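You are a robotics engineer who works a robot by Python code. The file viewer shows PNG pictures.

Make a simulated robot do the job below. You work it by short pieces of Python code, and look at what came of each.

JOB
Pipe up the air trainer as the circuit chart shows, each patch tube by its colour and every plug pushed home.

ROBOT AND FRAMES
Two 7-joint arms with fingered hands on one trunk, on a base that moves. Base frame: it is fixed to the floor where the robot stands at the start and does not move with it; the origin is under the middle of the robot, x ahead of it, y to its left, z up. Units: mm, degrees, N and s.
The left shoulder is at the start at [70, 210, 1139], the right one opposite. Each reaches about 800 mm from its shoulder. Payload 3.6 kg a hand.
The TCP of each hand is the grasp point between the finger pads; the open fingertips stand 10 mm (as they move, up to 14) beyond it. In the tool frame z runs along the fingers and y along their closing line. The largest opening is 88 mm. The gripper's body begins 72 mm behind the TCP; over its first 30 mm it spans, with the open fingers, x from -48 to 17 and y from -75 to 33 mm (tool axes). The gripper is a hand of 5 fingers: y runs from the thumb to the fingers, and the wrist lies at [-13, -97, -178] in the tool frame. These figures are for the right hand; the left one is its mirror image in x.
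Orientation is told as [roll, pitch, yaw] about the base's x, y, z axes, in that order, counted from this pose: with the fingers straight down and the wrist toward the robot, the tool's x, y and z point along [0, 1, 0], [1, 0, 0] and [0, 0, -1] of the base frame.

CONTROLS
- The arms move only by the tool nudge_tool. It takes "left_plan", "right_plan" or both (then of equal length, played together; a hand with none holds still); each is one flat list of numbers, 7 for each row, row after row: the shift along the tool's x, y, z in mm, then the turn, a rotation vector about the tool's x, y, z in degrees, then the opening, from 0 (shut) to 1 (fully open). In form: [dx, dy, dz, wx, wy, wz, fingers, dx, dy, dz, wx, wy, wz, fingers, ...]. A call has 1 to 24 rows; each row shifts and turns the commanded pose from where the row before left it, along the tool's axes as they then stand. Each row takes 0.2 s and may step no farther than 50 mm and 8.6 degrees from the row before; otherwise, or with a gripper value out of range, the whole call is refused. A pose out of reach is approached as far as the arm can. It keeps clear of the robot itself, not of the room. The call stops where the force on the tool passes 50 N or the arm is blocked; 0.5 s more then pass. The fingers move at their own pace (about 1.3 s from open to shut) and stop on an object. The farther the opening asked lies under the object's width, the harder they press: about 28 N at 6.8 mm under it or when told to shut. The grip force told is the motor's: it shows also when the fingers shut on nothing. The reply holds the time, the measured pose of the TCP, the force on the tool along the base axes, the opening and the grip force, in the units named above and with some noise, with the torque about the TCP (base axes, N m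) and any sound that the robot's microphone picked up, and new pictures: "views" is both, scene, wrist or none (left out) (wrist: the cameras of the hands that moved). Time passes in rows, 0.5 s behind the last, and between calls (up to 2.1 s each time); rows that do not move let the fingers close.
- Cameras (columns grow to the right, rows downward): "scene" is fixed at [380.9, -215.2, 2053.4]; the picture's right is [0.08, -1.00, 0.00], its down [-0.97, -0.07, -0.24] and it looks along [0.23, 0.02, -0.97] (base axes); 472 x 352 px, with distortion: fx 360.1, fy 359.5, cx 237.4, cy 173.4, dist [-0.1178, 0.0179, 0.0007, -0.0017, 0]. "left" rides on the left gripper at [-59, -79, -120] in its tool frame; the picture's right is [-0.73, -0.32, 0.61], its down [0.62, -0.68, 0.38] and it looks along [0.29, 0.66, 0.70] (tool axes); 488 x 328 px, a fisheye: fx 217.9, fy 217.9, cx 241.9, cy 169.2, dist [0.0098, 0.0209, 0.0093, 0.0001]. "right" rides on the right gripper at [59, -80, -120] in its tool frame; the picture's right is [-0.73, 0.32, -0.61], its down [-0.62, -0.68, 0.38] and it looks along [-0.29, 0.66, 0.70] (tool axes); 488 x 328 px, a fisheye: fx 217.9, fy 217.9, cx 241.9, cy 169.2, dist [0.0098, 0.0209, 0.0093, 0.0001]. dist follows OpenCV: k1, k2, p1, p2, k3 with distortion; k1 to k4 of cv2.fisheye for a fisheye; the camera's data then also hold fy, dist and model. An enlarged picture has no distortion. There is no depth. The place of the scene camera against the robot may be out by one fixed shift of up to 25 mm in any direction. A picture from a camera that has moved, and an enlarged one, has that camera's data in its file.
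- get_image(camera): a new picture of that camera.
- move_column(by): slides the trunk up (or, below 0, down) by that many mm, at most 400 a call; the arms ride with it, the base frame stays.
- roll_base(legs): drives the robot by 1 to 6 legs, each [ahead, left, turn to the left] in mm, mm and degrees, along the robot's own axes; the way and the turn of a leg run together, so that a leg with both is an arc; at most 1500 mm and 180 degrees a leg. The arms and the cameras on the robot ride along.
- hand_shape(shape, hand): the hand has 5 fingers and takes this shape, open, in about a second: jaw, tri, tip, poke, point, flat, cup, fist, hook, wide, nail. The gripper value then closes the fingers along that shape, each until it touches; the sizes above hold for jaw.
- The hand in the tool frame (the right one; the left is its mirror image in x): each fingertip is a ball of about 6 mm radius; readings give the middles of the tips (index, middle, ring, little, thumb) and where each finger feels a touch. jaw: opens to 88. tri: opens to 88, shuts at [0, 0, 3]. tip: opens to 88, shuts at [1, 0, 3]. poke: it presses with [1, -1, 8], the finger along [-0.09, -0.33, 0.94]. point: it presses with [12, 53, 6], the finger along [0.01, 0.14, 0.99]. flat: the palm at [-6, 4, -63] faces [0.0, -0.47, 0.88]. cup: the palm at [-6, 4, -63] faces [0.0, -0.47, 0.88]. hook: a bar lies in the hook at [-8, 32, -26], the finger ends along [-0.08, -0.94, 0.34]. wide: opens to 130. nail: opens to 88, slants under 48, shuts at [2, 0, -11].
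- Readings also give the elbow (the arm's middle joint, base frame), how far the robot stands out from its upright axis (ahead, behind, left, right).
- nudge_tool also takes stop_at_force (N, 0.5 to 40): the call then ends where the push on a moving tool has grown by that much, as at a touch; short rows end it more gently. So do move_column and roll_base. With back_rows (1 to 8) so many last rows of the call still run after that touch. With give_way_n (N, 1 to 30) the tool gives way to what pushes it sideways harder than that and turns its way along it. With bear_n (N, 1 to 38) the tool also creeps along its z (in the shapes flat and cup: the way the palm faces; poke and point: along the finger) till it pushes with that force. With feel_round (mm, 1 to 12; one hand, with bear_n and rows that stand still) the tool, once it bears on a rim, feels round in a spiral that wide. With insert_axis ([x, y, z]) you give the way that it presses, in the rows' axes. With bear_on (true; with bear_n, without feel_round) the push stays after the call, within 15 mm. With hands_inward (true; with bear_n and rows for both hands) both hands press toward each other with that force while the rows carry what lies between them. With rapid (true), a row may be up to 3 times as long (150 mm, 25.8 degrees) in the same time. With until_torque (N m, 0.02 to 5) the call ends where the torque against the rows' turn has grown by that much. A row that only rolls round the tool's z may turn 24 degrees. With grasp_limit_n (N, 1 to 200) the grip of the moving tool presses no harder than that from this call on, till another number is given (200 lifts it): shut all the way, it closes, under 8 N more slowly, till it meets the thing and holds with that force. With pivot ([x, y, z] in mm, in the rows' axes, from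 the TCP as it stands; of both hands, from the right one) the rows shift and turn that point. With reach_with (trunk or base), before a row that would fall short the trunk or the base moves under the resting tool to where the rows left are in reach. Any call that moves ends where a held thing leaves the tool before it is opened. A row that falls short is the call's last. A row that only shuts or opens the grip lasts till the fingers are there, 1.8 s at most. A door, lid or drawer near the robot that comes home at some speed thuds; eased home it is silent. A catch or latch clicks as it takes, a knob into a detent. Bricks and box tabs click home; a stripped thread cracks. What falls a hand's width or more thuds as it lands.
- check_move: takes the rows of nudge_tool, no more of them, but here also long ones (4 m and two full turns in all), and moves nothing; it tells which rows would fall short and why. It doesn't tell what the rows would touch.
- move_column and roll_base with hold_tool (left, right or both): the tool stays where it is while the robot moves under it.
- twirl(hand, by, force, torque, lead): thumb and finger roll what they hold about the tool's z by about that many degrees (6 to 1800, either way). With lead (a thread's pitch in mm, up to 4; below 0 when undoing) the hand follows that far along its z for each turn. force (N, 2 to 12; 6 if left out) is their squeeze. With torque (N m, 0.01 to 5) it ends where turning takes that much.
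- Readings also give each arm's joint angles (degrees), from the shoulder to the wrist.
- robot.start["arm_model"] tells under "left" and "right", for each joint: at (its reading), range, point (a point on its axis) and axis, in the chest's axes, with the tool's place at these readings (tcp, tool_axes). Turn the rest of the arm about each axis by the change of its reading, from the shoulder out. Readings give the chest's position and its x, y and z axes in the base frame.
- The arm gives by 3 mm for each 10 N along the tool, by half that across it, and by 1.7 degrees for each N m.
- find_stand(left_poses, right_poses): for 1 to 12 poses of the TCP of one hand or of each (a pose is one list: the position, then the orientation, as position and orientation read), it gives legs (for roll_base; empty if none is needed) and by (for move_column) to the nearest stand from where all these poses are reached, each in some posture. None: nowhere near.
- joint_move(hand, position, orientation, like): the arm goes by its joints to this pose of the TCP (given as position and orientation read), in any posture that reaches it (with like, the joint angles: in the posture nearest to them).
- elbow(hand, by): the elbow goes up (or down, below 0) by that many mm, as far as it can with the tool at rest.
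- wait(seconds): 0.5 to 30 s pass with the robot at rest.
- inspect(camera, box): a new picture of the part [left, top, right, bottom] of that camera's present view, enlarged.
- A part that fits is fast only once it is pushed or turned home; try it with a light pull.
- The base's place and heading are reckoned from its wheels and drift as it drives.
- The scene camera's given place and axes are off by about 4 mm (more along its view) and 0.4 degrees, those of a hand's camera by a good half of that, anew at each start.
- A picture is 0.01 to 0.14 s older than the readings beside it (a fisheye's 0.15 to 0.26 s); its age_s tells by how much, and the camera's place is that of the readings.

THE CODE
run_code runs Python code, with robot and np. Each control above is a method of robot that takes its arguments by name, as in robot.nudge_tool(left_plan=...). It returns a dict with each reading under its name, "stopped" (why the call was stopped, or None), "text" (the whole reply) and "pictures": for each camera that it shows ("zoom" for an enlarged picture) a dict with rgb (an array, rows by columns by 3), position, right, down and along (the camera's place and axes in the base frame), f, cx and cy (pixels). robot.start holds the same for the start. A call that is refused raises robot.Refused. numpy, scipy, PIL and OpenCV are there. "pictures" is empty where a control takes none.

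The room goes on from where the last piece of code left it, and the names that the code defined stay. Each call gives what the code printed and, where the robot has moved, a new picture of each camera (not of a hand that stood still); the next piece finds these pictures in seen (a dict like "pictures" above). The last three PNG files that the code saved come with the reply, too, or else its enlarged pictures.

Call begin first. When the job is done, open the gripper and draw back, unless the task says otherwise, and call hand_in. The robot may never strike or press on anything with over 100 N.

Request:
begin()

```text
The code runs in /workdir/runs/start0.
time: 0.0
left_position: [591.5, 77.9, 1155.6]
left_orientation: [0.0, 0.1, 0.1]
left_contact_force: [-0.3, 0.1, 0.4]
left_ft_torque: [-0.03, -0.03, 0.01]
left_grip_width: 87.5
left_finger_force: 0.1
left_shape: jaw
left_fingertips: [[-5.1, 49.2, 1.9], [8.1, 50.3, 2.2], [23.2, 50.4, -0.5], [37.0, 48.6, -15.7], [-0.9, -49.8, 1.6]]
left_joint angles: [117.8, 26.9, -94.3, 85.6, 82.3, -80.9, 59.6]
left_elbow: [324.1, 323.3, 1271.0]
right_position: [453.2, -281.5, 1088.7]
right_orientation: [0.0, 0.1, 0.0]
right_contact_force: [-0.1, -0.1, 0.3]
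right_ft_torque: [-0.03, -0.02, 0.0]
right_grip_width: 87.7
right_finger_force: 0.1
right_shape: jaw
right_fingertips: [[5.0, 49.3, 1.9], [-9.0, 49.6, 3.5], [-23.2, 50.3, 0.5], [-36.3, 47.8, -16.7], [-0.1, -49.9, 0.5]]
right_joint angles: [-6.7, 122.7, 18.7, 126.4, 92.9, -53.0, 53.1]
right_elbow: [116.2, -464.2, 1307.5]
trunk travel left (down, up): [-675.0, 265.0]
robot x, y, heading: [-2.0, -0.0, -0.1]
stands out: [654.0, 267.0, 389.0, 543.0]
chest position: [2.9, -1.2, 1138.5]
chest axes: [[1.0, 0.0, -0.0026], [0.0, 1.0, 0.0008], [0.0026, -0.0008, 1.0]]
at 0 s; pictures: scene, right, left
```

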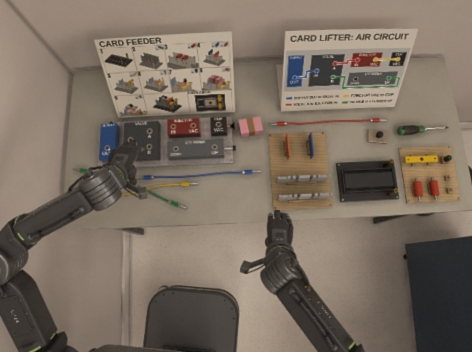

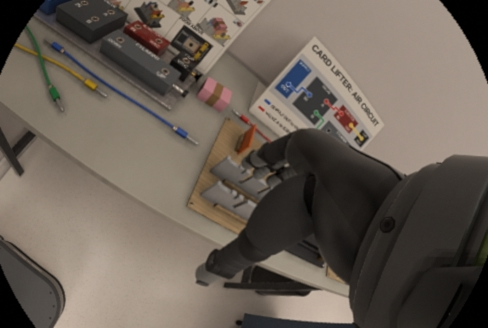

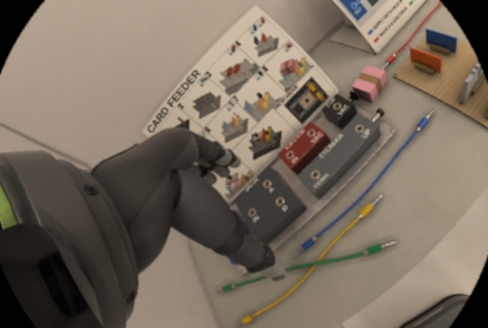

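```python
r=robot.inspect(camera="scene",box=[275,20,425,120])
print(r['text'])
r=robot.inspect(camera="scene",box=[90,100,270,220])
print(r['text'])
r=robot.inspect(camera="scene",box=[230,100,470,220])
print(robot.start.keys())
print(robot.start['arm_model'])
print({k:v for k,v in robot.start['pictures']['scene'].items() if k!='rgb'})
print({k:v for k,v in r['pictures']['zoom'].items() if k!='rgb'}, r['pictures']['zoom']['rgb'].shape)
```

```text
2.92 times; it has an f, cx and cy of its own
2.57 times; it has an f, cx and cy of its own
dict_keys(['stopped', 'text', 'time', 'left_position', 'left_orientation', 'left_contact_force', 'left_ft_torque', 'left_grip_width', 'left_finger_force', 'left_shape', 'left_fingertips', 'left_joint angles', 'left_elbow', 'right_position', 'right_orientation', 'right_contact_force', 'right_ft_torque', 'right_grip_width', 'right_finger_force', 'right_shape', 'right_fingertips', 'right_joint angles', 'right_elbow', 'trunk travel left (down, up)', 'robot x, y, heading', 'stands out', 'chest position', 'chest axes', 'pictures', 'arm_model'])
{'left': {'at': [117.82, 26.9, -94.33, 85.57, 82.33, -80.92, 59.6], 'range': [[-66.0, 170.0], [-23.0, 147.0], [-147.0, 147.0], [2.0, 144.0], [-164.0, 164.0], [-81.0, 81.0], [-172.0, 172.0]], 'point': [[67.1, 143.2, 0.2], [67.1, 211.2, 0.2], [139.6, 252.8, 38.6], [321.3, 324.2, 132.6], [389.2, 260.0, 160.9], [486.9, 91.3, 196.0], [520.2, 91.3, 152.2]], 'axis': [[0.0, -1.0, 0.0008], [-0.469, 0.0007, 0.8832], [-0.7877, -0.4527, -0.4179], [0.4374, 0.0667, -0.8968], [-0.4934, 0.8515, -0.1774], [-0.6867, -0.5065, -0.5215], [-0.6051, 0.0006, 0.7962]], 'slides': [False, False, False, False, False, False, False], 'tcp': [584.5, 78.6, 18.6], 'tool_axes': [[-0.0001, 1.0, -0.0008], [1.0, 0.0001, 0.0041], [0.0041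, -0.0008, -1.0]]}, 'right': {'at': [-6.72, 122.66, 18.7, 126.4, 92.89, -52.97, 53.08], 'range': [[-66.0, 170.0], [-23.0, 147.0], [-147.0, 147.0], [2.0, 144.0], [-164.0, 164.0], [-81.0, 81.0], [-172.0, 172.0]], 'point': [[67.1, -141.5, 0.4], [67.1, -209.4, 0.5], [72.8, -286.9, 49.9], [114.3, -462.5, 169.8], [202.0, -419.7, 167.4], [349.7, -293.2, 129.8], [383.0, -293.3, 86.0]], 'axis': [[0.0, -1.0, 0.0008], [-0.9934, 0.0001, 0.1145], [0.0618, -0.8415, 0.5368], [-0.2272, 0.5118, 0.8285], [0.7456, 0.6387, -0.1901], [0.6371, -0.5997, 0.4842], [0.6049, -0.0003, -0.7963]], 'slides': [False, False, False, False, False, False, False], 'tcp': [447.3, -280.8, -47.7], 'tool_axes': [[-0.0008, 1.0, -0.001], [1.0, 0.0008, 0.0039], [0.0039, -0.001, -1.0]]}}
{'position': array([ 380.9, -215.2, 2053.4]), 'right': array([ 0.0751, -0.9972,  0.    ]), 'down': array([-0.9691, -0.073 , -0.2357]), 'along': array([ 0.235 ,  0.0177, -0.9718]), 'f': 360.1, 'cx': 237.4, 'cy': 173.4, 'fy': 359.5, 'dist': array([-0.1178,  0.0179,  0.0007, -0.0017,  0.    ]), 'model': 'radial', 'age_s': 0.056}
{'position': array([ 380.9, -215.2, 2053.4]), 'right': array([ 0.0751, -0.9972,  0.    ]), 'down': array([-0.9691, -0.073 , -0.2357]), 'along': array([ 0.235 ,  0.0177, -0.9718]), 'f': 666.8, 'cx': 13.6, 'cy': 202.2, 'age_s': 0.056} (351, 472, 3)
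at 0 s; pictures: 002_zoom.png, 003_zoom.png, 004_zoom.png
```

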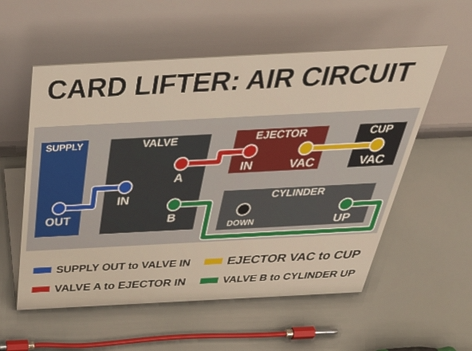

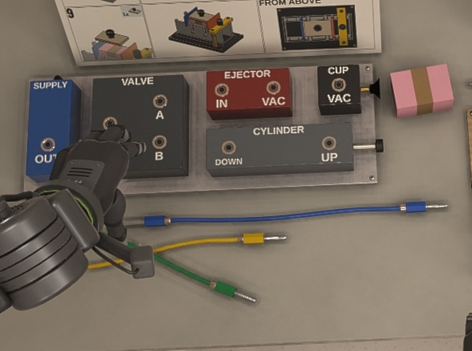

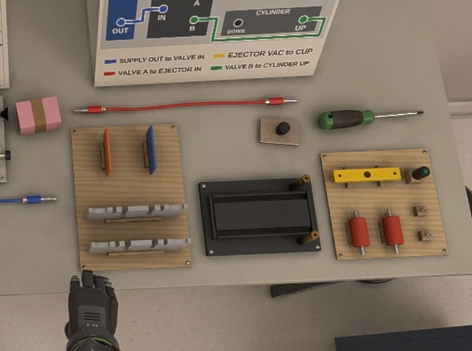

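```python
import numpy as np, cv2
from scipy.spatial.transform import Rotation as Rot
from PIL import Image
np.set_printoptions(precision=2,suppress=True,linewidth=160)
R0=np.array([[0,1,0],[1,0,0],[0,0,-1.]]).T
def o2R(o): return Rot.from_euler('xyz',o,degrees=True).as_matrix()@R0
def R2o(R): return Rot.from_matrix(R@R0.T).as_euler('xyz',degrees=True)
def ray(pic,u,v):
    f=pic['f'];fy=pic.get('fy',f)
    K=np.array([[f,0,pic['cx']],[0,fy,pic['cy']],[0,0,1.]])
    p=np.array([[[u,v]]],float)
    m=pic.get('model')
    if m is None: x,y=(u-pic['cx'])/f,(v-pic['cy'])/fy
    elif m=='radial': x,y=cv2.undistortPoints(p,K,np.array(pic['dist'],float))[0,0]
    else: x,y=cv2.fisheye.undistortPoints(p,K,np.array(pic['dist'],float))[0,0]
    d=x*np.array(pic['right'])+y*np.array(pic['down'])+np.array(pic['along'])
    return np.array(pic['position'],float),d/np.linalg.norm(d)
def proj(pic,P):
    d=np.array(P,float)-pic['position']
    c=np.array([d@pic['right'],d@pic['down'],d@pic['along']])
    f=pic['f'];fy=pic.get('fy',f)
    K=np.array([[f,0,pic['cx']],[0,fy,pic['cy']],[0,0,1.]])
    m=pic.get('model')
    if m is None: return np.array([f*c[0]/c[2]+pic['cx'],fy*c[1]/c[2]+pic['cy']])
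    if m=='radial': return cv2.projectPoints(c[None],np.zeros(3),np.zeros(3),K,np.array(pic['dist'],float))[0][0,0]
    return cv2.fisheye.projectPoints(c[None,None],np.zeros(3),np.zeros(3),K,np.array(pic['dist'],float))[0][0,0]
def onz(pic,u,v,z):
    o,d=ray(pic,u,v); return o+d*(z-o[2])/d[2]
def tri(rays):
    A=np.zeros((3,3));b=np.zeros(3)
    for o,d in rays:
        M=np.eye(3)-np.outer(d,d);A+=M;b+=M@o
    P=np.linalg.solve(A,b)
    return P,[float(np.round(np.linalg.norm(np.cross(P-o,d)),2)) for o,d in rays]
S0=robot.start['pictures']
print({k:v for k,v in S0['left'].items() if k!='rgb'})
r=robot.inspect(camera="left",box=[200,80,450,328]); zl=r['pictures']['zoom']
print({k:v for k,v in zl.items() if k!='rgb'})
for nm,a,b,c in [('blue R tip',(260.5,171.5),(433,111),(197.5,144)),('yellow R tip',(199,184),(383,195),(107,96)),('green tip',(187,208),(398,242),(62,110))]:
    print(nm,tri([ray(S0['scene'],*a),ray(S0['left'],*b),ray(S0['right'],*c)]))
```

```text
{'position': array([ 512.6,   17.3, 1272.8]), 'right': array([-0.32, -0.72, -0.61]), 'down': array([-0.68,  0.62, -0.38]), 'along': array([ 0.66,  0.29, -0.7 ]), 'f': 217.9, 'cx': 241.9, 'cy': 169.2, 'fy': 217.9, 'dist': array([0.01, 0.02, 0.01, 0.  ]), 'model': 'fisheye', 'age_s': 0.212}
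{'position': array([ 512.6,   17.3, 1272.8]), 'right': array([-0.32, -0.72, -0.61]), 'down': array([-0.68,  0.62, -0.38]), 'along': array([ 0.66,  0.29, -0.7 ]), 'f': 177.0, 'cx': 108.2, 'cy': 108.2, 'age_s': 0.212}
blue R tip (array([ 692.11, -261.2 ,  833.43]), [12.19, 4.44, 9.57])
yellow R tip (array([624.99, -50.1 , 848.92]), [14.89, 8.33, 7.15])
green tip (array([536.95, -19.43, 854.32]), [14.23, 7.99, 6.98])
at 0 s; pictures: 005_zoom.png
```

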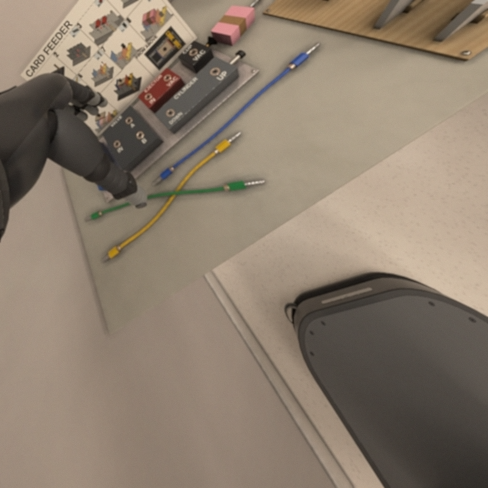

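```python
ST=dict(robot.start)
def upd(r):
    for k,v in r.items():
        if k not in('pictures','text'): ST[k]=v
    return r
def pose(h): return np.array(ST[h+'_position'],float),o2R(ST[h+'_orientation'])
def brief(r,hs=('left','right')):
    for h in hs:
        if h+'_position' in r:
            print(h,'p',r[h+'_position'],'o',r[h+'_orientation'],'F',r[h+'_contact_force'],'w',r[h+'_grip_width'],'gf',r[h+'_finger_force'],'q',r[h+'_joint angles'])
    if r.get('stopped'): print('STOPPED',r['stopped'])
r=upd(robot.hand_shape(shape='tip',hand='right')); print(r['text'])
r=upd(robot.hand_shape(shape='nail',hand='left')); print(r['text'])
r=upd(robot.nudge_tool(left_plan=[0,0,0,0,0,0,0.2]*3,right_plan=[0,0,0,0,0,0,0.2]*3,views='none')); print(r['text'])
```

```text
time: 0.9
left_position: [591.6, 77.9, 1156.0]
left_orientation: [0.1, 0.1, 0.1]
left_contact_force: [-0.5, -0.2, -0.7]
left_ft_torque: [0.01, 0.01, 0.02]
left_grip_width: 87.5
left_finger_force: 0.1
left_shape: jaw
left_fingertips: [[-5.1, 49.2, 1.9], [8.1, 50.3, 2.2], [23.2, 50.4, -0.5], [37.0, 48.6, -15.7], [-0.9, -49.8, 1.6]]
left_joint angles: [117.8, 26.8, -94.3, 85.4, 82.4, -81.0, 59.5]
left_elbow: [324.1, 323.3, 1271.0]
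right_position: [453.3, -281.4, 1089.0]
right_orientation: [0.1, 0.1, 0.0]
right_contact_force: [0.5, -0.7, -0.2]
right_ft_torque: [0.05, -0.01, 0.02]
right_grip_width: 88.2
right_finger_force: 0.1
right_shape: tip
right_fingertips: [[0.0, 49.2, 1.8], [-8.4, -2.8, -35.3], [-20.7, -5.7, -41.6], [-30.7, -6.7, -47.4], [-0.1, -49.9, 0.5]]
right_joint angles: [-6.8, 122.7, 18.8, 126.3, 93.0, -53.0, 53.0]
right_elbow: [118.8, -462.8, 1307.9]
trunk travel left (down, up): [-675.0, 265.0]
robot x, y, heading: [-2.0, -0.0, -0.1]
stands out: [655.0, 267.0, 389.0, 543.0]
chest position: [2.9, -1.2, 1138.5]
chest axes: [[1.0, 0.0, -0.0025], [0.0, 1.0, 0.0008], [0.0025, -0.0008, 1.0]]
time: 1.8
left_position: [591.6, 78.0, 1156.0]
left_orientation: [0.1, 0.1, 0.1]
left_contact_force: [0.0, -0.2, 0.7]
left_ft_torque: [0.0, -0.01, -0.02]
left_grip_width: 87.9
left_finger_force: 0.0
left_shape: nail
left_fingertips: [[-0.7, 48.6, 1.6], [7.4, -2.9, -34.7], [21.1, -5.7, -41.6], [31.5, -6.8, -46.9], [-0.9, -49.8, 1.6]]
left_joint angles: [117.8, 26.8, -94.3, 85.4, 82.4, -81.0, 59.5]
left_elbow: [324.1, 323.3, 1271.0]
right_position: [453.3, -281.4, 1088.9]
right_orientation: [0.1, 0.1, 0.0]
right_contact_force: [0.2, -0.7, -0.1]
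right_ft_torque: [0.02, 0.0, -0.02]
right_grip_width: 88.2
right_finger_force: 0.0
right_shape: tip
right_fingertips: [[0.0, 49.2, 1.8], [-8.3, -2.9, -38.3], [-21.4, -6.7, -46.5], [-28.7, -7.3, -50.2], [-0.1, -49.9, 0.5]]
right_joint angles: [-6.8, 122.7, 18.8, 126.3, 93.0, -53.0, 53.0]
right_elbow: [118.8, -462.8, 1307.9]
trunk travel left (down, up): [-675.0, 265.0]
robot x, y, heading: [-2.0, -0.0, -0.1]
stands out: [647.0, 267.0, 389.0, 543.0]
chest position: [2.9, -1.2, 1138.5]
chest axes: [[1.0, 0.0, -0.0025], [0.0, 1.0, 0.0008], [0.0025, -0.0008, 1.0]]
time: 5.0
left_position: [589.1, 77.5, 1155.9]
left_orientation: [0.1, 0.1, 0.1]
left_contact_force: [-0.1, -0.8, -0.5]
left_mean force: [-0.04, 0.06, 0.03]
left_ft_torque: [-0.04, 0.0, 0.01]
left_grip_width: 17.5
left_finger_force: 0.0
left_shape: nail
left_fingertips: [[-2.1, 14.9, -10.1], [6.9, -3.3, -39.5], [20.7, -5.8, -46.7], [30.5, -7.4, -51.5], [-1.9, -15.0, -11.2]]
left_joint angles: [117.9, 27.1, -94.2, 86.0, 82.4, -81.1, 59.7]
left_elbow: [326.2, 323.2, 1272.4]
right_position: [451.6, -280.7, 1088.2]
right_orientation: [0.1, 0.1, 0.1]
right_contact_force: [-0.5, 0.0, -0.3]
right_mean force: [-0.12, 0.09, -0.02]
right_ft_torque: [0.01, 0.01, 0.02]
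right_grip_width: 15.5
right_finger_force: 0.0
right_shape: tip
right_fingertips: [[0.2, 14.0, 2.9], [-7.1, -2.3, -39.9], [-21.4, -6.7, -46.5], [-30.8, -6.7, -51.9], [0.3, -15.4, 3.3]]
right_joint angles: [-6.6, 122.7, 18.8, 126.6, 93.0, -53.1, 53.2]
right_elbow: [117.9, -461.1, 1309.8]
left joints allow a turn about the tool's z of: [80.0, -50.0]
right joints allow a turn about the tool's z of: [60.0, -100.0]
trunk travel left (down, up): [-675.0, 265.0]
robot x, y, heading: [-2.0, -0.0, -0.1]
stands out: [639.0, 267.0, 390.0, 543.0]
chest position: [2.8, -1.1, 1138.5]
chest axes: [[1.0, 0.0, -0.0025], [0.0, 1.0, 0.0007], [0.0025, -0.0007, 1.0]]
at 5 s; pictures: scene, right, left
```

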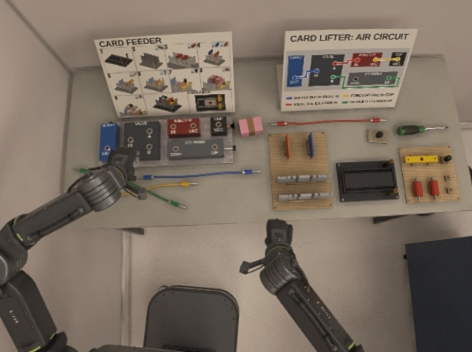

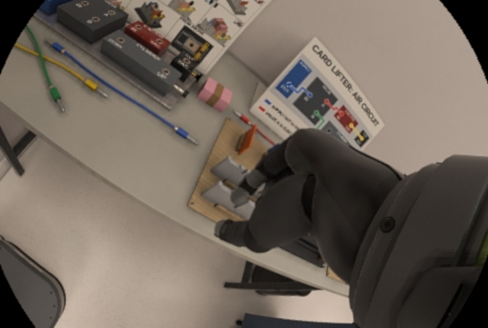

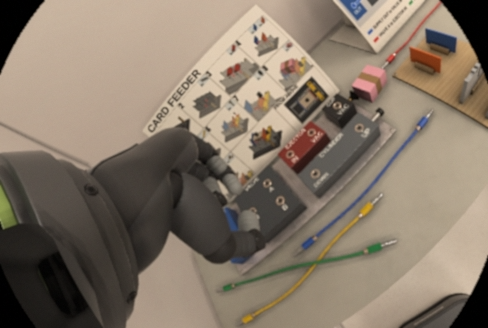

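```python
GR={'left':0.2,'right':0.2}
def rows_to(p0,Ra,p1,Rb,g,step=40,astep=7,n=None):
    rv=Rot.from_matrix(Ra.T@Rb).as_rotvec()
    if n is None: n=int(max(1,np.ceil(np.linalg.norm(p1-p0)/step),np.ceil(np.degrees(np.linalg.norm(rv))/astep)))
    rows=[];R=Ra.copy()
    for i in range(n):
        d=R.T@((p1-p0)/n)
        rows.append(list(d)+list(np.degrees(rv)/n)+[g])
        R=R@Rot.from_rotvec(rv/n).as_matrix()
    return rows
def flat(rows): return [float(x) for r in rows for x in r]
def nudge(h,rows,views='none',**kw):
    r=None
    for i in range(0,len(rows),24):
        r=upd(robot.nudge_tool(**{h+'_plan':flat(rows[i:i+24])},views=views,**kw))
        if r['stopped']: break
    return r
def move(h,p=None,R=None,g=None,step=40,astep=7,quiet=False,hold=0,**kw):
    p0,Ra=pose(h)
    p=p0 if p is None else np.array(p,float)
    R=Ra if R is None else (o2R(R) if np.shape(R)==(3,) else R)
    if g is not None: GR[h]=g
    rows=rows_to(p0,Ra,p,R,GR[h],step,astep)+[[0,0,0,0,0,0,GR[h]]]*hold
    r=nudge(h,rows,**kw)
    p1,R1=pose(h)
    if not quiet or r['stopped']:
        brief(r,(h,)); print('   err',p1-p,'ang',round(np.degrees(Rot.from_matrix(R1.T@R).magnitude()),2))
    return r
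def check(h,p,R):
    p0,Ra=pose(h); R=o2R(R) if np.shape(R)==(3,) else R
    rows=rows_to(p0,Ra,np.array(p,float),R,GR[h],n=12)
    r=robot.check_move(**{h+'_plan':flat(rows)}); print(r['text']); return r
def zoom(cam,box):
    return robot.inspect(camera=cam,box=[float(b) for b in box])['pictures']['zoom']
def save(pic,name,scale=1):
    a=pic['rgb'] if isinstance(pic,dict) else pic
    im=Image.fromarray(np.asarray(a,np.uint8))
    if scale!=1: im=im.resize((int(im.width*scale),int(im.height*scale)),Image.LANCZOS)
    im.save(name)
move('left',[450,330,1150],[0,0,0])
zs1=zoom('scene',[92,108,172,168]);zs2=zoom('scene',[160,108,240,168]);zs3=zoom('scene',[70,130,220,230])
save(zs1,'a.png',2);save(zs2,'b.png',2);save(zs3,'c.png',2)
```

```text
left p [561.9, 125.4, 1155.3] o [0.1, -0.2, -0.1] F [-0.4, 0.5, 0.5] w 17.5 gf 0.1 q [126.6, 36.7, -103.7, 96.3, 87.8, -76.0, 59.9]
STOPPED stopped in row 4 (left hand): the arm was blocked (forearm on something outside); the commanded pose is now the measured one
   err [ 111.9 -204.6    5.3] ang 0.24
at 6 s; pictures: scene, left, a.png, b.png, c.png
```

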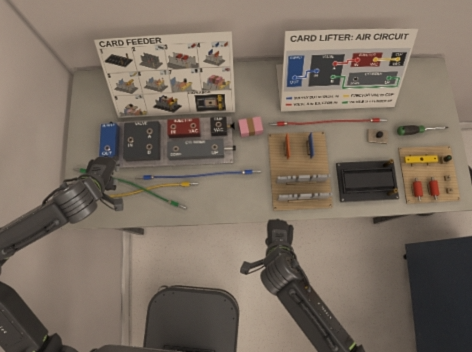

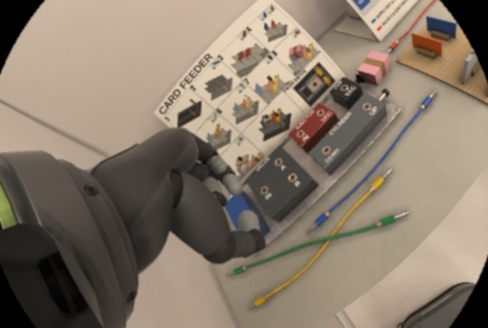

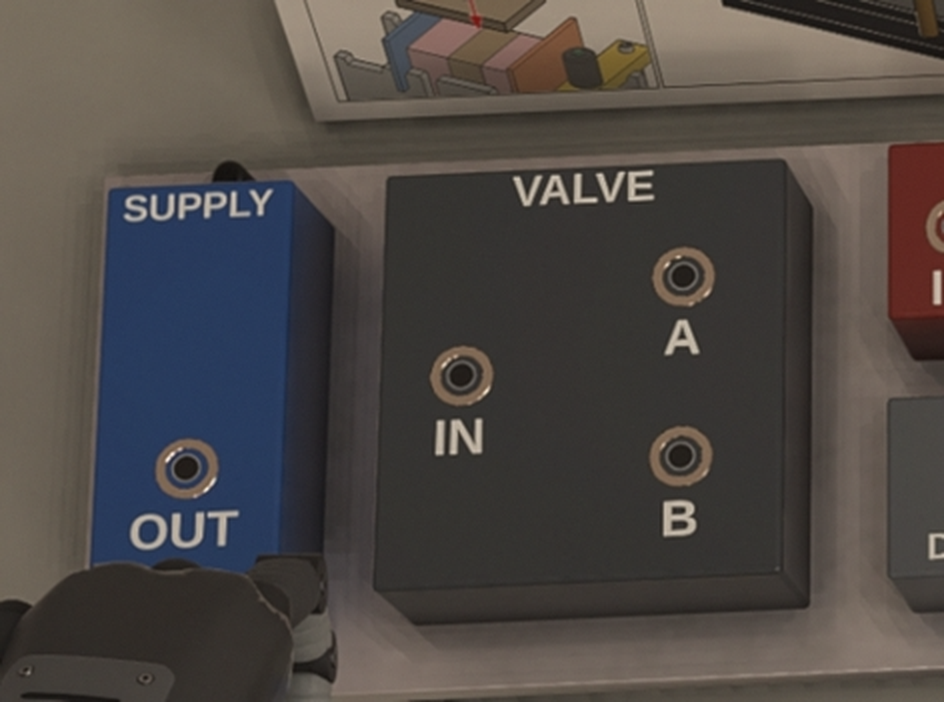

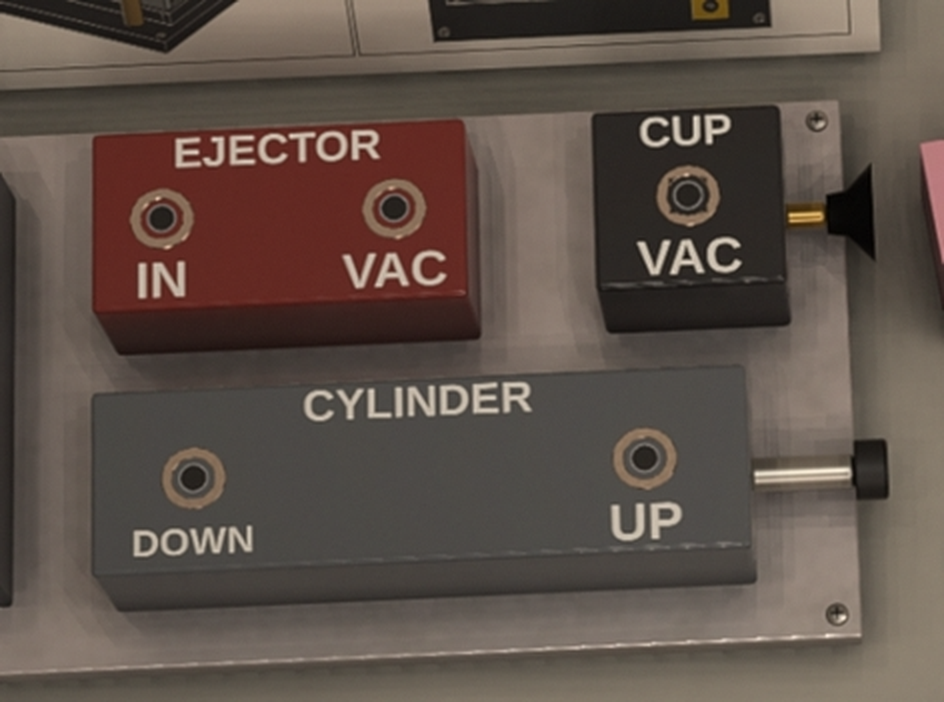

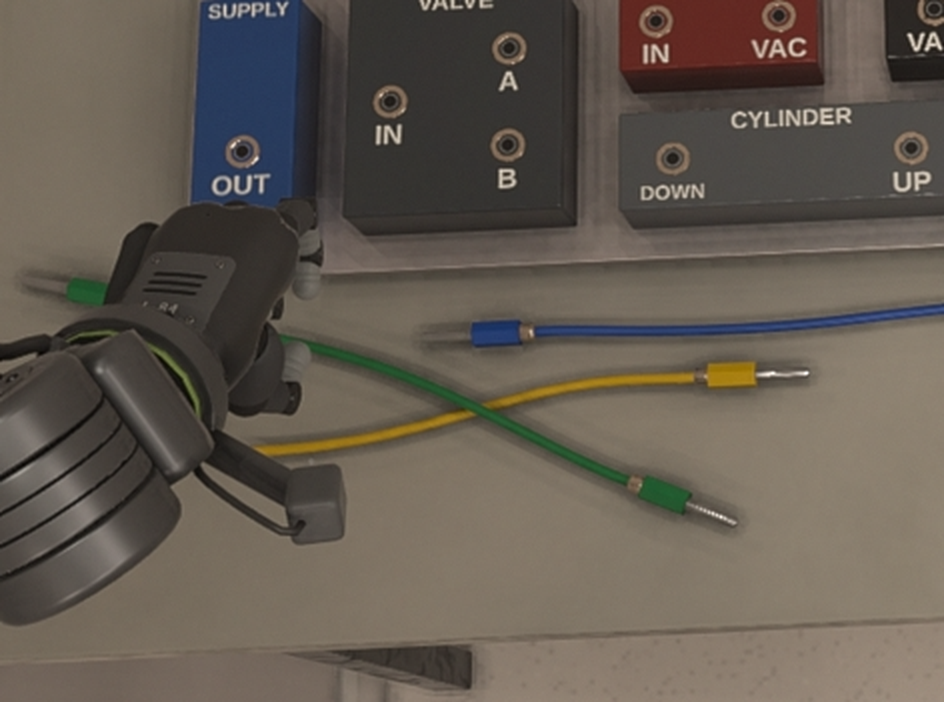

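```python
print(ST['left_elbow'],ST['stands out'],ST['robot x, y, heading'])
r=move('left',[589,70,1156],[0,0,0],step=15)
print(ST['left_elbow'],ST['stands out'],ST['robot x, y, heading'])
sc=robot.get_image(camera='scene')['pictures']['scene']
for uv in [(130,240),(128,300),(128,345)]: print(uv,onz(sc,*uv,0))
for uv in [(74,69),(445,54),(470,212),(75,228),(240,222)]: print('table',uv,onz(sc,*uv,840))
for uv in [(405,245),(472,237),(415,350)]: print('blue thing',uv,onz(sc,*uv,800),onz(sc,*uv,400))
save(zoom('scene',[0,0,236,176]),'a.png',2);save(zoom('scene',[0,176,236,352]),'b.png',2);save(zoom('scene',[236,176,472,352]),'c.png',2)
```

```text
[284.8, 371.9, 1288.9] [612.0, 267.0, 439.0, 545.0] [-2.0, -0.1, -0.1]
left p [588.2, 70.6, 1154.4] o [-0.1, -0.1, -0.2] F [-0.4, 0.5, -0.1] w 17.5 gf 0.0 q [128.4, 24.4, -109.4, 85.6, 92.8, -71.1, 60.5]
   err [-0.8  0.6 -1.6] ang 0.25
[305.2, 310.7, 1307.8] [639.0, 267.0, 384.0, 544.0] [-2.0, -0.1, -0.1]
(130, 240) [442.43 401.64   0.  ]
(128, 300) [112.87 370.51   0.  ]
(128, 345) [-125.77  342.1     0.  ]
table (74, 69) [1042.52  468.15  840.  ]
table (445, 54) [1231.   -989.41  840.  ]
table (470, 212) [  595.58 -1032.82   840.  ]
table (75, 228) [440.41 347.03 840.  ]
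table (240, 222) [ 506.97 -214.51  840.  ]
blue thing (405, 245) [ 469.23 -801.69  800.  ] [ 497.41 -988.85  400.  ]
blue thing (472, 237) [  510.91 -1062.2    800.  ] [  552.4 -1332.5   400. ]
blue thing (415, 350) [ 115.6 -838.9  800. ] [   30.93 -1037.94   400.  ]
at 8 s; pictures: scene, left, a.png, b.png, c.png
```

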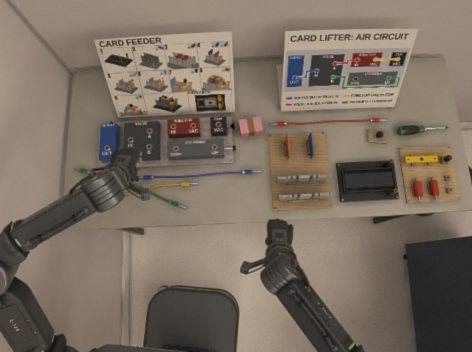

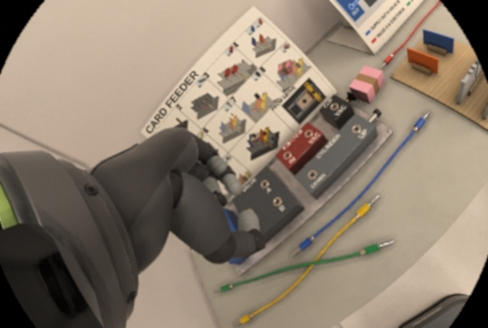

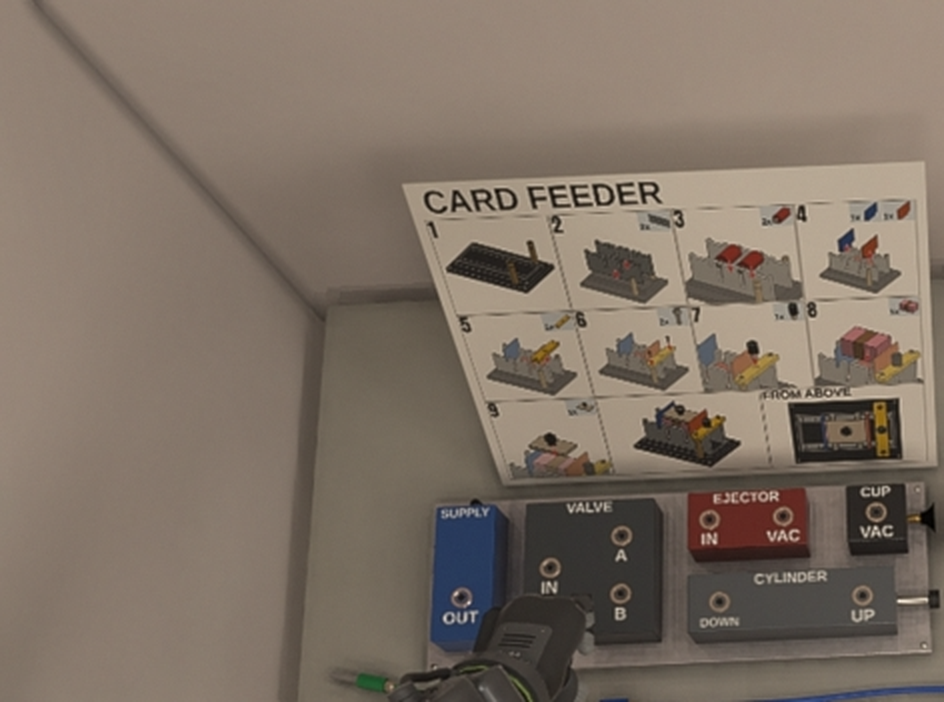

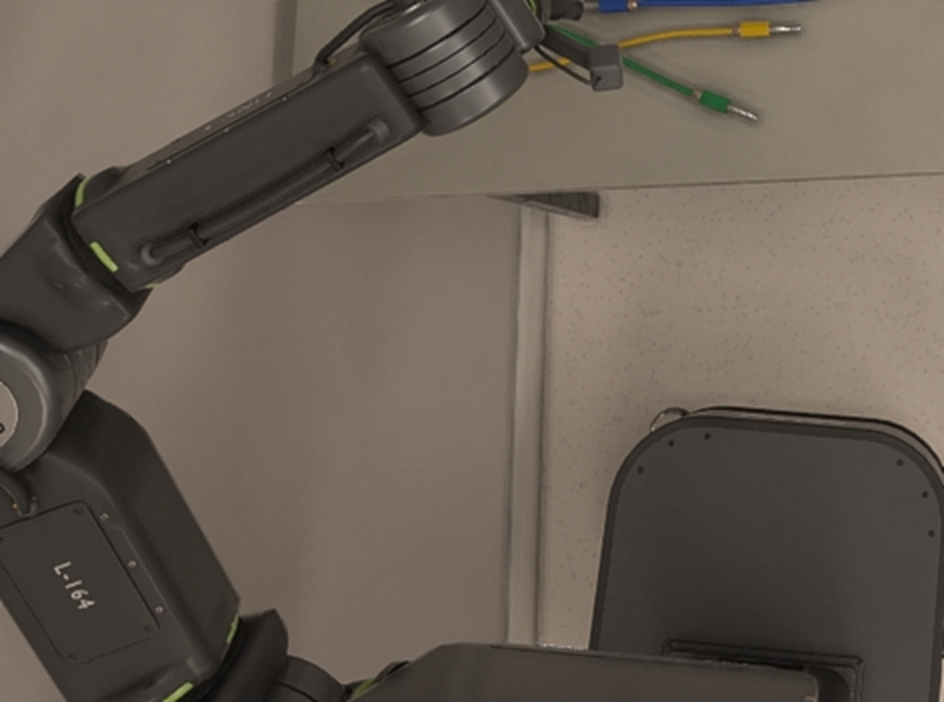

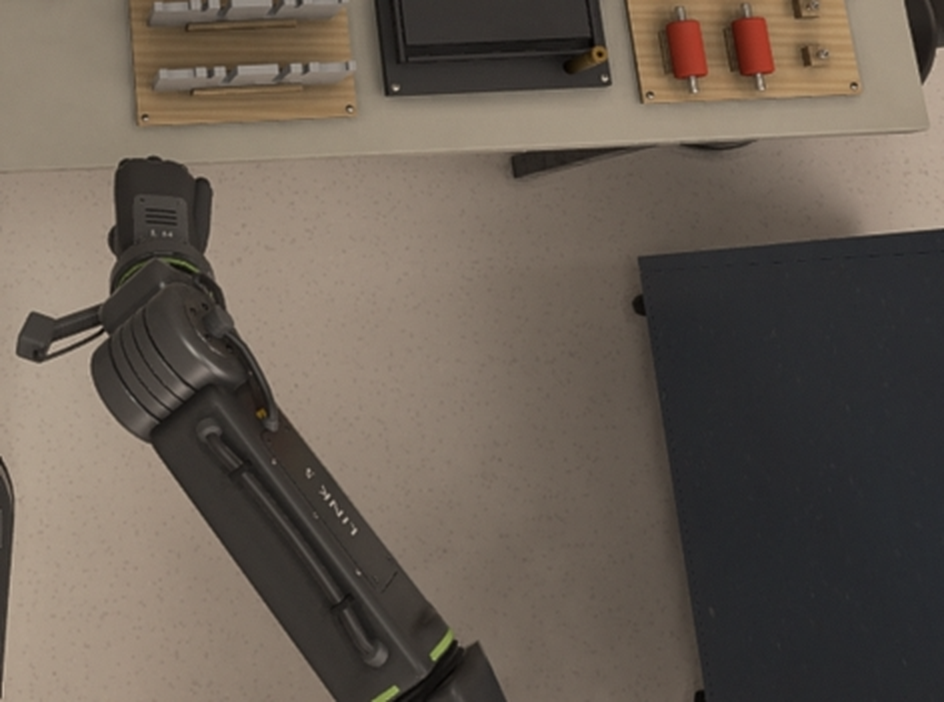

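```python
from scipy.optimize import least_squares
AM=robot.start['arm_model']
def rotm(a,t):
    a=np.asarray(a,float);a=a/np.linalg.norm(a);K=np.array([[0,-a[2],a[1]],[a[2],0,-a[0]],[-a[1],a[0],0]])
    return np.eye(3)+np.sin(t)*K+(1-np.cos(t))*K@K
def chest(): return np.array(ST['chest position'],float),np.array(ST['chest axes'],float).T
def fk(h,q,ch=None):
    m=AM[h];cp,cR=chest() if ch is None else ch
    R=np.eye(3);t=np.zeros(3);pts=[]
    for i in range(7):
        P=np.array(m['point'][i]);pts.append(cp+cR@(R@P+t))
        Ri=rotm(m['axis'][i],np.radians(q[i]-m['at'][i]))
        t=R@(P-Ri@P)+t;R=R@Ri
    return cp+cR@(R@np.array(m['tcp'])+t),cR@R@np.array(m['tool_axes']).T,np.array(pts)
for h in('left','right'):
    p,R,pts=fk(h,ST[h+'_joint angles']);print(h,p,R2o(R),pts[3],ST[h+'_position'],ST[h+'_elbow'])
def margin(h,q):
    rg=np.array(AM[h]['range']);return np.minimum(q-rg[:,0],rg[:,1]-q)
def ik(h,p,R,q0,ch=None,w=0.02,qref=None,elbow=None):
    rg=np.array(AM[h]['range'])
    mid=rg.mean(1);half=(rg[:,1]-rg[:,0])/2
    def f(q):
        pp,RR,pts=fk(h,q,ch)
        e=[(pp-p),Rot.from_matrix(RR.T@R).as_rotvec()*300]
        e.append(((q-mid)/half)**3*1.0 if qref is None else (q-qref)*w)
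        if elbow is not None: e.append((pts[3]-elbow)*0.01)
        return np.concatenate(e)
    s=least_squares(f,np.clip(q0,rg[:,0]+1,rg[:,1]-1),bounds=(rg[:,0],rg[:,1]),max_nfev=60)
    return s.x,np.linalg.norm(s.fun[:6])
Z=np.array([0,0,1.])
def hv(a): return np.array([np.cos(np.radians(a)),np.sin(np.radians(a)),0])
def tvec(h,opt,al):
    s=(-1 if opt=='B' else 1)*(1 if h=='right' else -1)
    return np.array([s*np.sin(np.radians(al)),0,np.cos(np.radians(al))])
def R_pick(h,opt,al,head):
    hh=hv(head);a=np.radians(al);z=np.cos(a)*hh-np.sin(a)*Z
    s=np.sign(tvec(h,opt,al)[0]);x=s*(np.sin(a)*hh+np.cos(a)*Z)
    return np.array([x,np.cross(z,x),z]).T
def R_ins(h,opt,al,head):
    # head: horizontal direction from TCP toward the hand's back
    hh=hv(head);a=np.radians(al);z=-np.sin(a)*hh-np.cos(a)*Z
    s=np.sign(tvec(h,opt,al)[0]);x=s*(np.cos(a)*hh-np.sin(a)*Z)
    return np.array([x,np.cross(z,x),z]).T
SP={'OUT':(zs1,186,468),'IN':(zs1,461,375),'A':(zs1,683,276),'B':(zs1,680,456),'EIN':(zs2,161,218),'VAC':(zs2,394,208),'CUP':(zs2,688,195),'DOWN':(zs2,193,478),'UP':(zs2,645,458)}
for k,(pc,u,v) in SP.items(): print(k,onz(pc,(u-.5)/2,(v-.5)/2,885))
for k,uv in {'blueL':(497,333),'yelR':(731,374),'grnR':(665,495),'grnL':(88,292)}.items(): print(k,onz(zs3,(uv[0]-.5)/2,(uv[1]-.5)/2,846))
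for k,uv in {'blueR':(247,172),'redL':(281,124),'redR':(374,120)}.items(): print(k,onz(sc,*uv,846))
```

```text
left [ 586.36   72.4  1156.13] [-0.11 -0.15 -0.17] [ 305.08  312.05 1310.07] [588.2, 70.6, 1154.4] [305.2, 310.7, 1307.8]
right [ 449.95 -280.89 1089.95] [ 0.05 -0.03  0.01] [ 117.53 -463.2  1306.26] [451.1, -281.2, 1088.7] [118.1, -464.0, 1308.2]
OUT [720.26 261.15 885.  ]
IN [755.48 183.44 885.  ]
A [791.8  121.08 885.  ]
B [735.09 114.39 885.  ]
EIN [814.01  40.87 885.  ]
VAC [822.38 -28.09 885.  ]
CUP [ 833.09 -115.22  885.  ]
DOWN [734.06  21.98 885.  ]
UP [ 750.15 -109.82  885.  ]
blueL [636.11 116.65 846.  ]
yelR [622.54 -17.35 846.  ]
grnR [551.75  11.59 846.  ]
grnL [642.37 350.59 846.  ]
blueR [ 680.33 -225.9   846.  ]
redL [ 866.74 -335.49  846.  ]
redR [ 911.54 -677.11  846.  ]
at 8 s; pictures: none, as the robot has not moved
```

```python
import time
q0=np.array(ST['right_joint angles'])
def best(h,p,R,ch=None,seeds=None):
    out=[]
    for s in (seeds or [ST[h+'_joint angles'],[40,40,0,80,0,0,0],[60,60,-40,80,60,-40,40],[30,30,20,80,-60,30,-40]]):
        q,e=ik(h,np.array(p,float),R,np.array(s,float),ch)
        if e<1.5: out.append((margin(h,q).min(),q))
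    if not out: return None
    out.sort(key=lambda a:-a[0]);return out[0]
t0=time.time()
for cx,cy,cz in [(200,0,1138),(200,0,1238)]:
    ch=(np.array([cx,cy,cz],float),np.eye(3))
    print('--- chest',cx,cy,cz)
    for nm,p,R in [('blueR B',[680,-226,848],R_pick('right','B',45,-85)),('yelR B',[622,-17,848],R_pick('right','B',45,-85)),('grnR B',[552,12,848],R_pick('right','B',45,-105)),
      ('blueL C',[636,117,848],R_pick('right','C',50,95)),('grnL C',[642,350,848],R_pick('right','C',50,85)),('redL C',[867,-335,848],R_pick('right','C',50,95))]+\
      [('%s %s %d'%(k,o,hd),p,R_ins('right',o,45 if o=='B' else 50,hd)) for k,p in [('OUT',[720,261,900]),('CUP',[833,-115,900])] for o,hd in [('B',-85),('B',-130),('C',180),('C',140),('C',-140)]]:
        b=best('right',p,R,ch)
        if b is None: print(nm,'none');continue
        pts=fk('right',b[1],ch)[2]
        print(nm,'m %.0f'%b[0],b[1].round(0),'elb',pts[3].round(0),'wr',pts[5].round(0))
print(time.time()-t0)
```

```text
--- chest 200 0 1138
blueR B m 5 [  4. -15.  -8. 119. -49. -76. -27.] elb [ 315. -125.  846.] wr [ 573. -118.  983.]
yelR B none
grnR B none
blueL C m 23 [ 50.  23. -79. 113.  18. -58. 101.] elb [ 495. -301.  953.] wr [550. -15. 976.]
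grnL C none
redL C m 18 [ 63.  34. -43.  23. 105. -63. -25.] elb [ 515. -362. 1038.] wr [ 781. -467.  976.]
OUT B -85 m 19 [ 64.  -4. -81.  76.  30. -47. 100.] elb [ 544. -160. 1012.] wr [ 635.  118. 1017.]
OUT B -130 m 0 [  80.  -23. -104.   66. -151.   81.  -22.] elb [ 533.  -64. 1084.] wr [ 559.  220. 1017.]
OUT C 180 m 12 [ 69. -11. -88.  76.  21. -50.  -4.] elb [ 544. -124. 1033.] wr [ 592.  164. 1024.]
OUT C 140 none
OUT C -140 m 19 [ 72.  -4. -86.  66. -83.  31.  87.] elb [ 557. -158. 1048.] wr [ 684.  104. 1024.]
CUP B -85 m 41 [ 57.  40. -59.  79.  86. -40.  33.] elb [ 486. -388. 1015.] wr [ 748. -258. 1017.]
CUP B -130 m 17 [ 52.  37. -62. 101.  16. -64. 118.] elb [ 481. -376.  991.] wr [ 672. -156. 1017.]
CUP C 180 m 47 [ 58.  43. -65.  93.  67. -34. -62.] elb [ 480. -399. 1021.] wr [ 705. -212. 1024.]
CUP C 140 m 18 [ 70.  34. -85.  99.  16. -63.  14.] elb [ 523. -357. 1051.] wr [ 672. -107. 1024.]
CUP C -140 m 23 [ 78.  36. -90.  61. -35.  58.  33.] elb [ 526. -366. 1082.] wr [ 797. -272. 1024.]
--- chest 200 0 1238
blueR B m 14 [ -1.  -6. -12. 105. -48. -67.  -8.] elb [ 290. -171.  934.] wr [ 573. -118.  983.]
yelR B m 0 [ -3. -23. -35.  89. -73. -80.  12.] elb [275. -74. 962.] wr [515.  91. 983.]
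grnR B none
blueL C m 34 [ 27.  17. -65.  99.  10. -47.  82.] elb [ 414. -274.  976.] wr [550. -15. 976.]
grnL C none
redL C none
OUT B -85 m 15 [ 51.  -8. -78.  63.  20. -35.  94.] elb [ 506. -141. 1056.] wr [ 635.  118. 1017.]
OUT B -130 none
OUT C 180 m 10 [ 53. -13. -85.  63.   7. -40.  -8.] elb [ 502. -111. 1064.] wr [ 592.  164. 1024.]
OUT C 140 none
OUT C -140 m 14 [ 60.  -9. -85.  51. -76.  29.  65.] elb [ 527. -133. 1092.] wr [ 684.  104. 1024.]
CUP B -85 m 43 [ 44.  31. -49.  67.  85. -38.  15.] elb [ 473. -349. 1057.] wr [ 748. -258. 1017.]
CUP B -130 m 28 [ 32.  27. -46.  90.   3. -53. 108.] elb [ 437. -330. 1011.] wr [ 672. -156. 1017.]
CUP C 180 m 61 [ 53.  39. -73.  83.  70. -20. -71.] elb [ 476. -381. 1091.] wr [ 705. -212. 1024.]
CUP C 140 m 27 [ 29.  16. -39.  88.  -6. -54. -21.] elb [ 435. -274.  988.] wr [ 673. -107. 1024.]
CUP C -140 m 21 [ 67.  28. -88.  45. -33.  60.  20.] elb [ 530. -328. 1129.] wr [ 797. -272. 1024.]
16.252285718917847
at 8 s; pictures: none, as the robot has not moved
```

```python
check('right',[600,-230,1230],[0,-80,0])
def show_sim(h,p1,R1,n=10,q=None):
    p0,Ra=pose(h);R1=o2R(R1) if np.shape(R1)==(3,) else R1
    q=np.array(ST[h+'_joint angles'],float) if q is None else q
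    rv=Rot.from_matrix(Ra.T@R1).as_rotvec()
    for i in range(1,n+1):
        p=p0+(np.array(p1)-p0)*i/n;R=Ra@Rot.from_rotvec(rv*i/n).as_matrix()
        q,e=ik(h,p,R,q,qref=q.copy());pts=fk(h,q)[2]
        print(i,'e%.1f m%.0f'%(e,margin(h,q).min()),q.round(0),'elb',pts[3].round(0),'wr',pts[5].round(0))
show_sim('right',[600,-230,1230],[0,-80,0],5)
```

```text
every row is in reach
right fingertips at the last pose, as now bent (base frame): [[605.0, -230.0, 1243.0], [560.0, -237.0, 1234.0], [554.0, -251.0, 1232.0], [548.0, -261.0, 1232.0], [600.0, -230.0, 1215.0]]
1 e0.0 m14 [ -7. 119.  22. 130.  73. -49.  67.] elb [ 117. -472. 1293.] wr [ 339. -284. 1261.]
2 e0.0 m11 [-13. 116.  28. 133.  48. -50.  83.] elb [ 129. -480. 1273.] wr [ 334. -273. 1245.]
3 e0.0 m11 [-24. 115.  34. 133.  21. -54.  99.] elb [ 152. -481. 1260.] wr [ 343. -263. 1221.]
4 e0.0 m14 [-36. 118.  40. 130.  -4. -60. 113.] elb [ 184. -471. 1255.] wr [ 368. -253. 1193.]
5 e0.0 m11 [-46. 125.  43. 122. -24. -70. 125.] elb [ 223. -451. 1254.] wr [ 408. -243. 1165.]
at 8 s; pictures: scene
```

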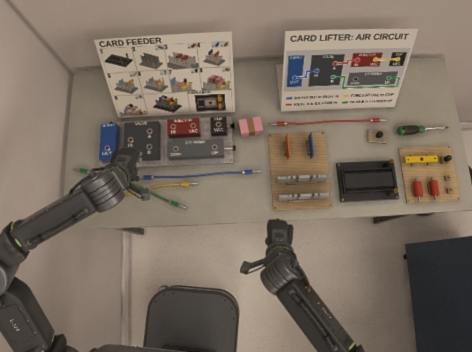

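```python
r=move('right',[560,-260,1180],[0,-30,0],step=25,astep=5)
r=upd(robot.elbow(hand='right',by=-200));brief(r,('right',));print(r['right_elbow'],r['text'][:200])
r=move('right',[600,-230,1230],[0,-80,0],step=25,astep=6);print(r['right_elbow'])
sc=robot.get_image(camera='scene')['pictures']['scene']
u,v=proj(sc,pose('right')[0]);print(u,v)
zh=zoom('scene',[u-60,v-15,u+60,v+75]);save(zh,'a.png',2)
lf=robot.get_image(camera='left')['pictures']['left'];print(proj(lf,pose('right')[0]))
```

```text
right p [559.9, -261.8, 1180.9] o [-0.2, -30.0, 0.0] F [-0.1, 0.3, 0.1] w 15.5 gf 0.1 q [-15.5, 128.0, 28.4, 119.2, 59.1, -40.8, 78.9]
   err [-0.1 -1.8  0.9] ang 0.2
right p [558.9, -262.3, 1180.1] o [-0.2, -30.0, 0.0] F [0.2, -0.6, 0.4] w 15.5 gf 0.1 q [-65.1, 112.3, 90.8, 119.2, 55.1, -66.0, 58.9]
[200.2, -485.0, 1197.9] time: 11.9
left_position: [588.3, 69.0, 1154.2]
left_orientation: [-0.2, -0.2, -0.2]
left_contact_force: [0.2, 0.1, 0.2]
left_ft_torque: [0.0, -0.01, 0.06]
left_grip_width: 17.5
left_finger_force: 0.1
right p [601.4, -229.0, 1229.5] o [0.8, -80.0, -0.5] F [-0.4, -0.1, -0.6] w 15.5 gf 0.1 q [-58.0, 119.5, 57.8, 122.7, -25.2, -67.0, 117.1]
   err [ 1.4  1.  -0.5] ang 0.32
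[222.8, -463.1, 1220.5]
250.2059916824519 165.60529779216307
[ 505.39 -126.35]
at 14 s; pictures: scene, right, a.png
```

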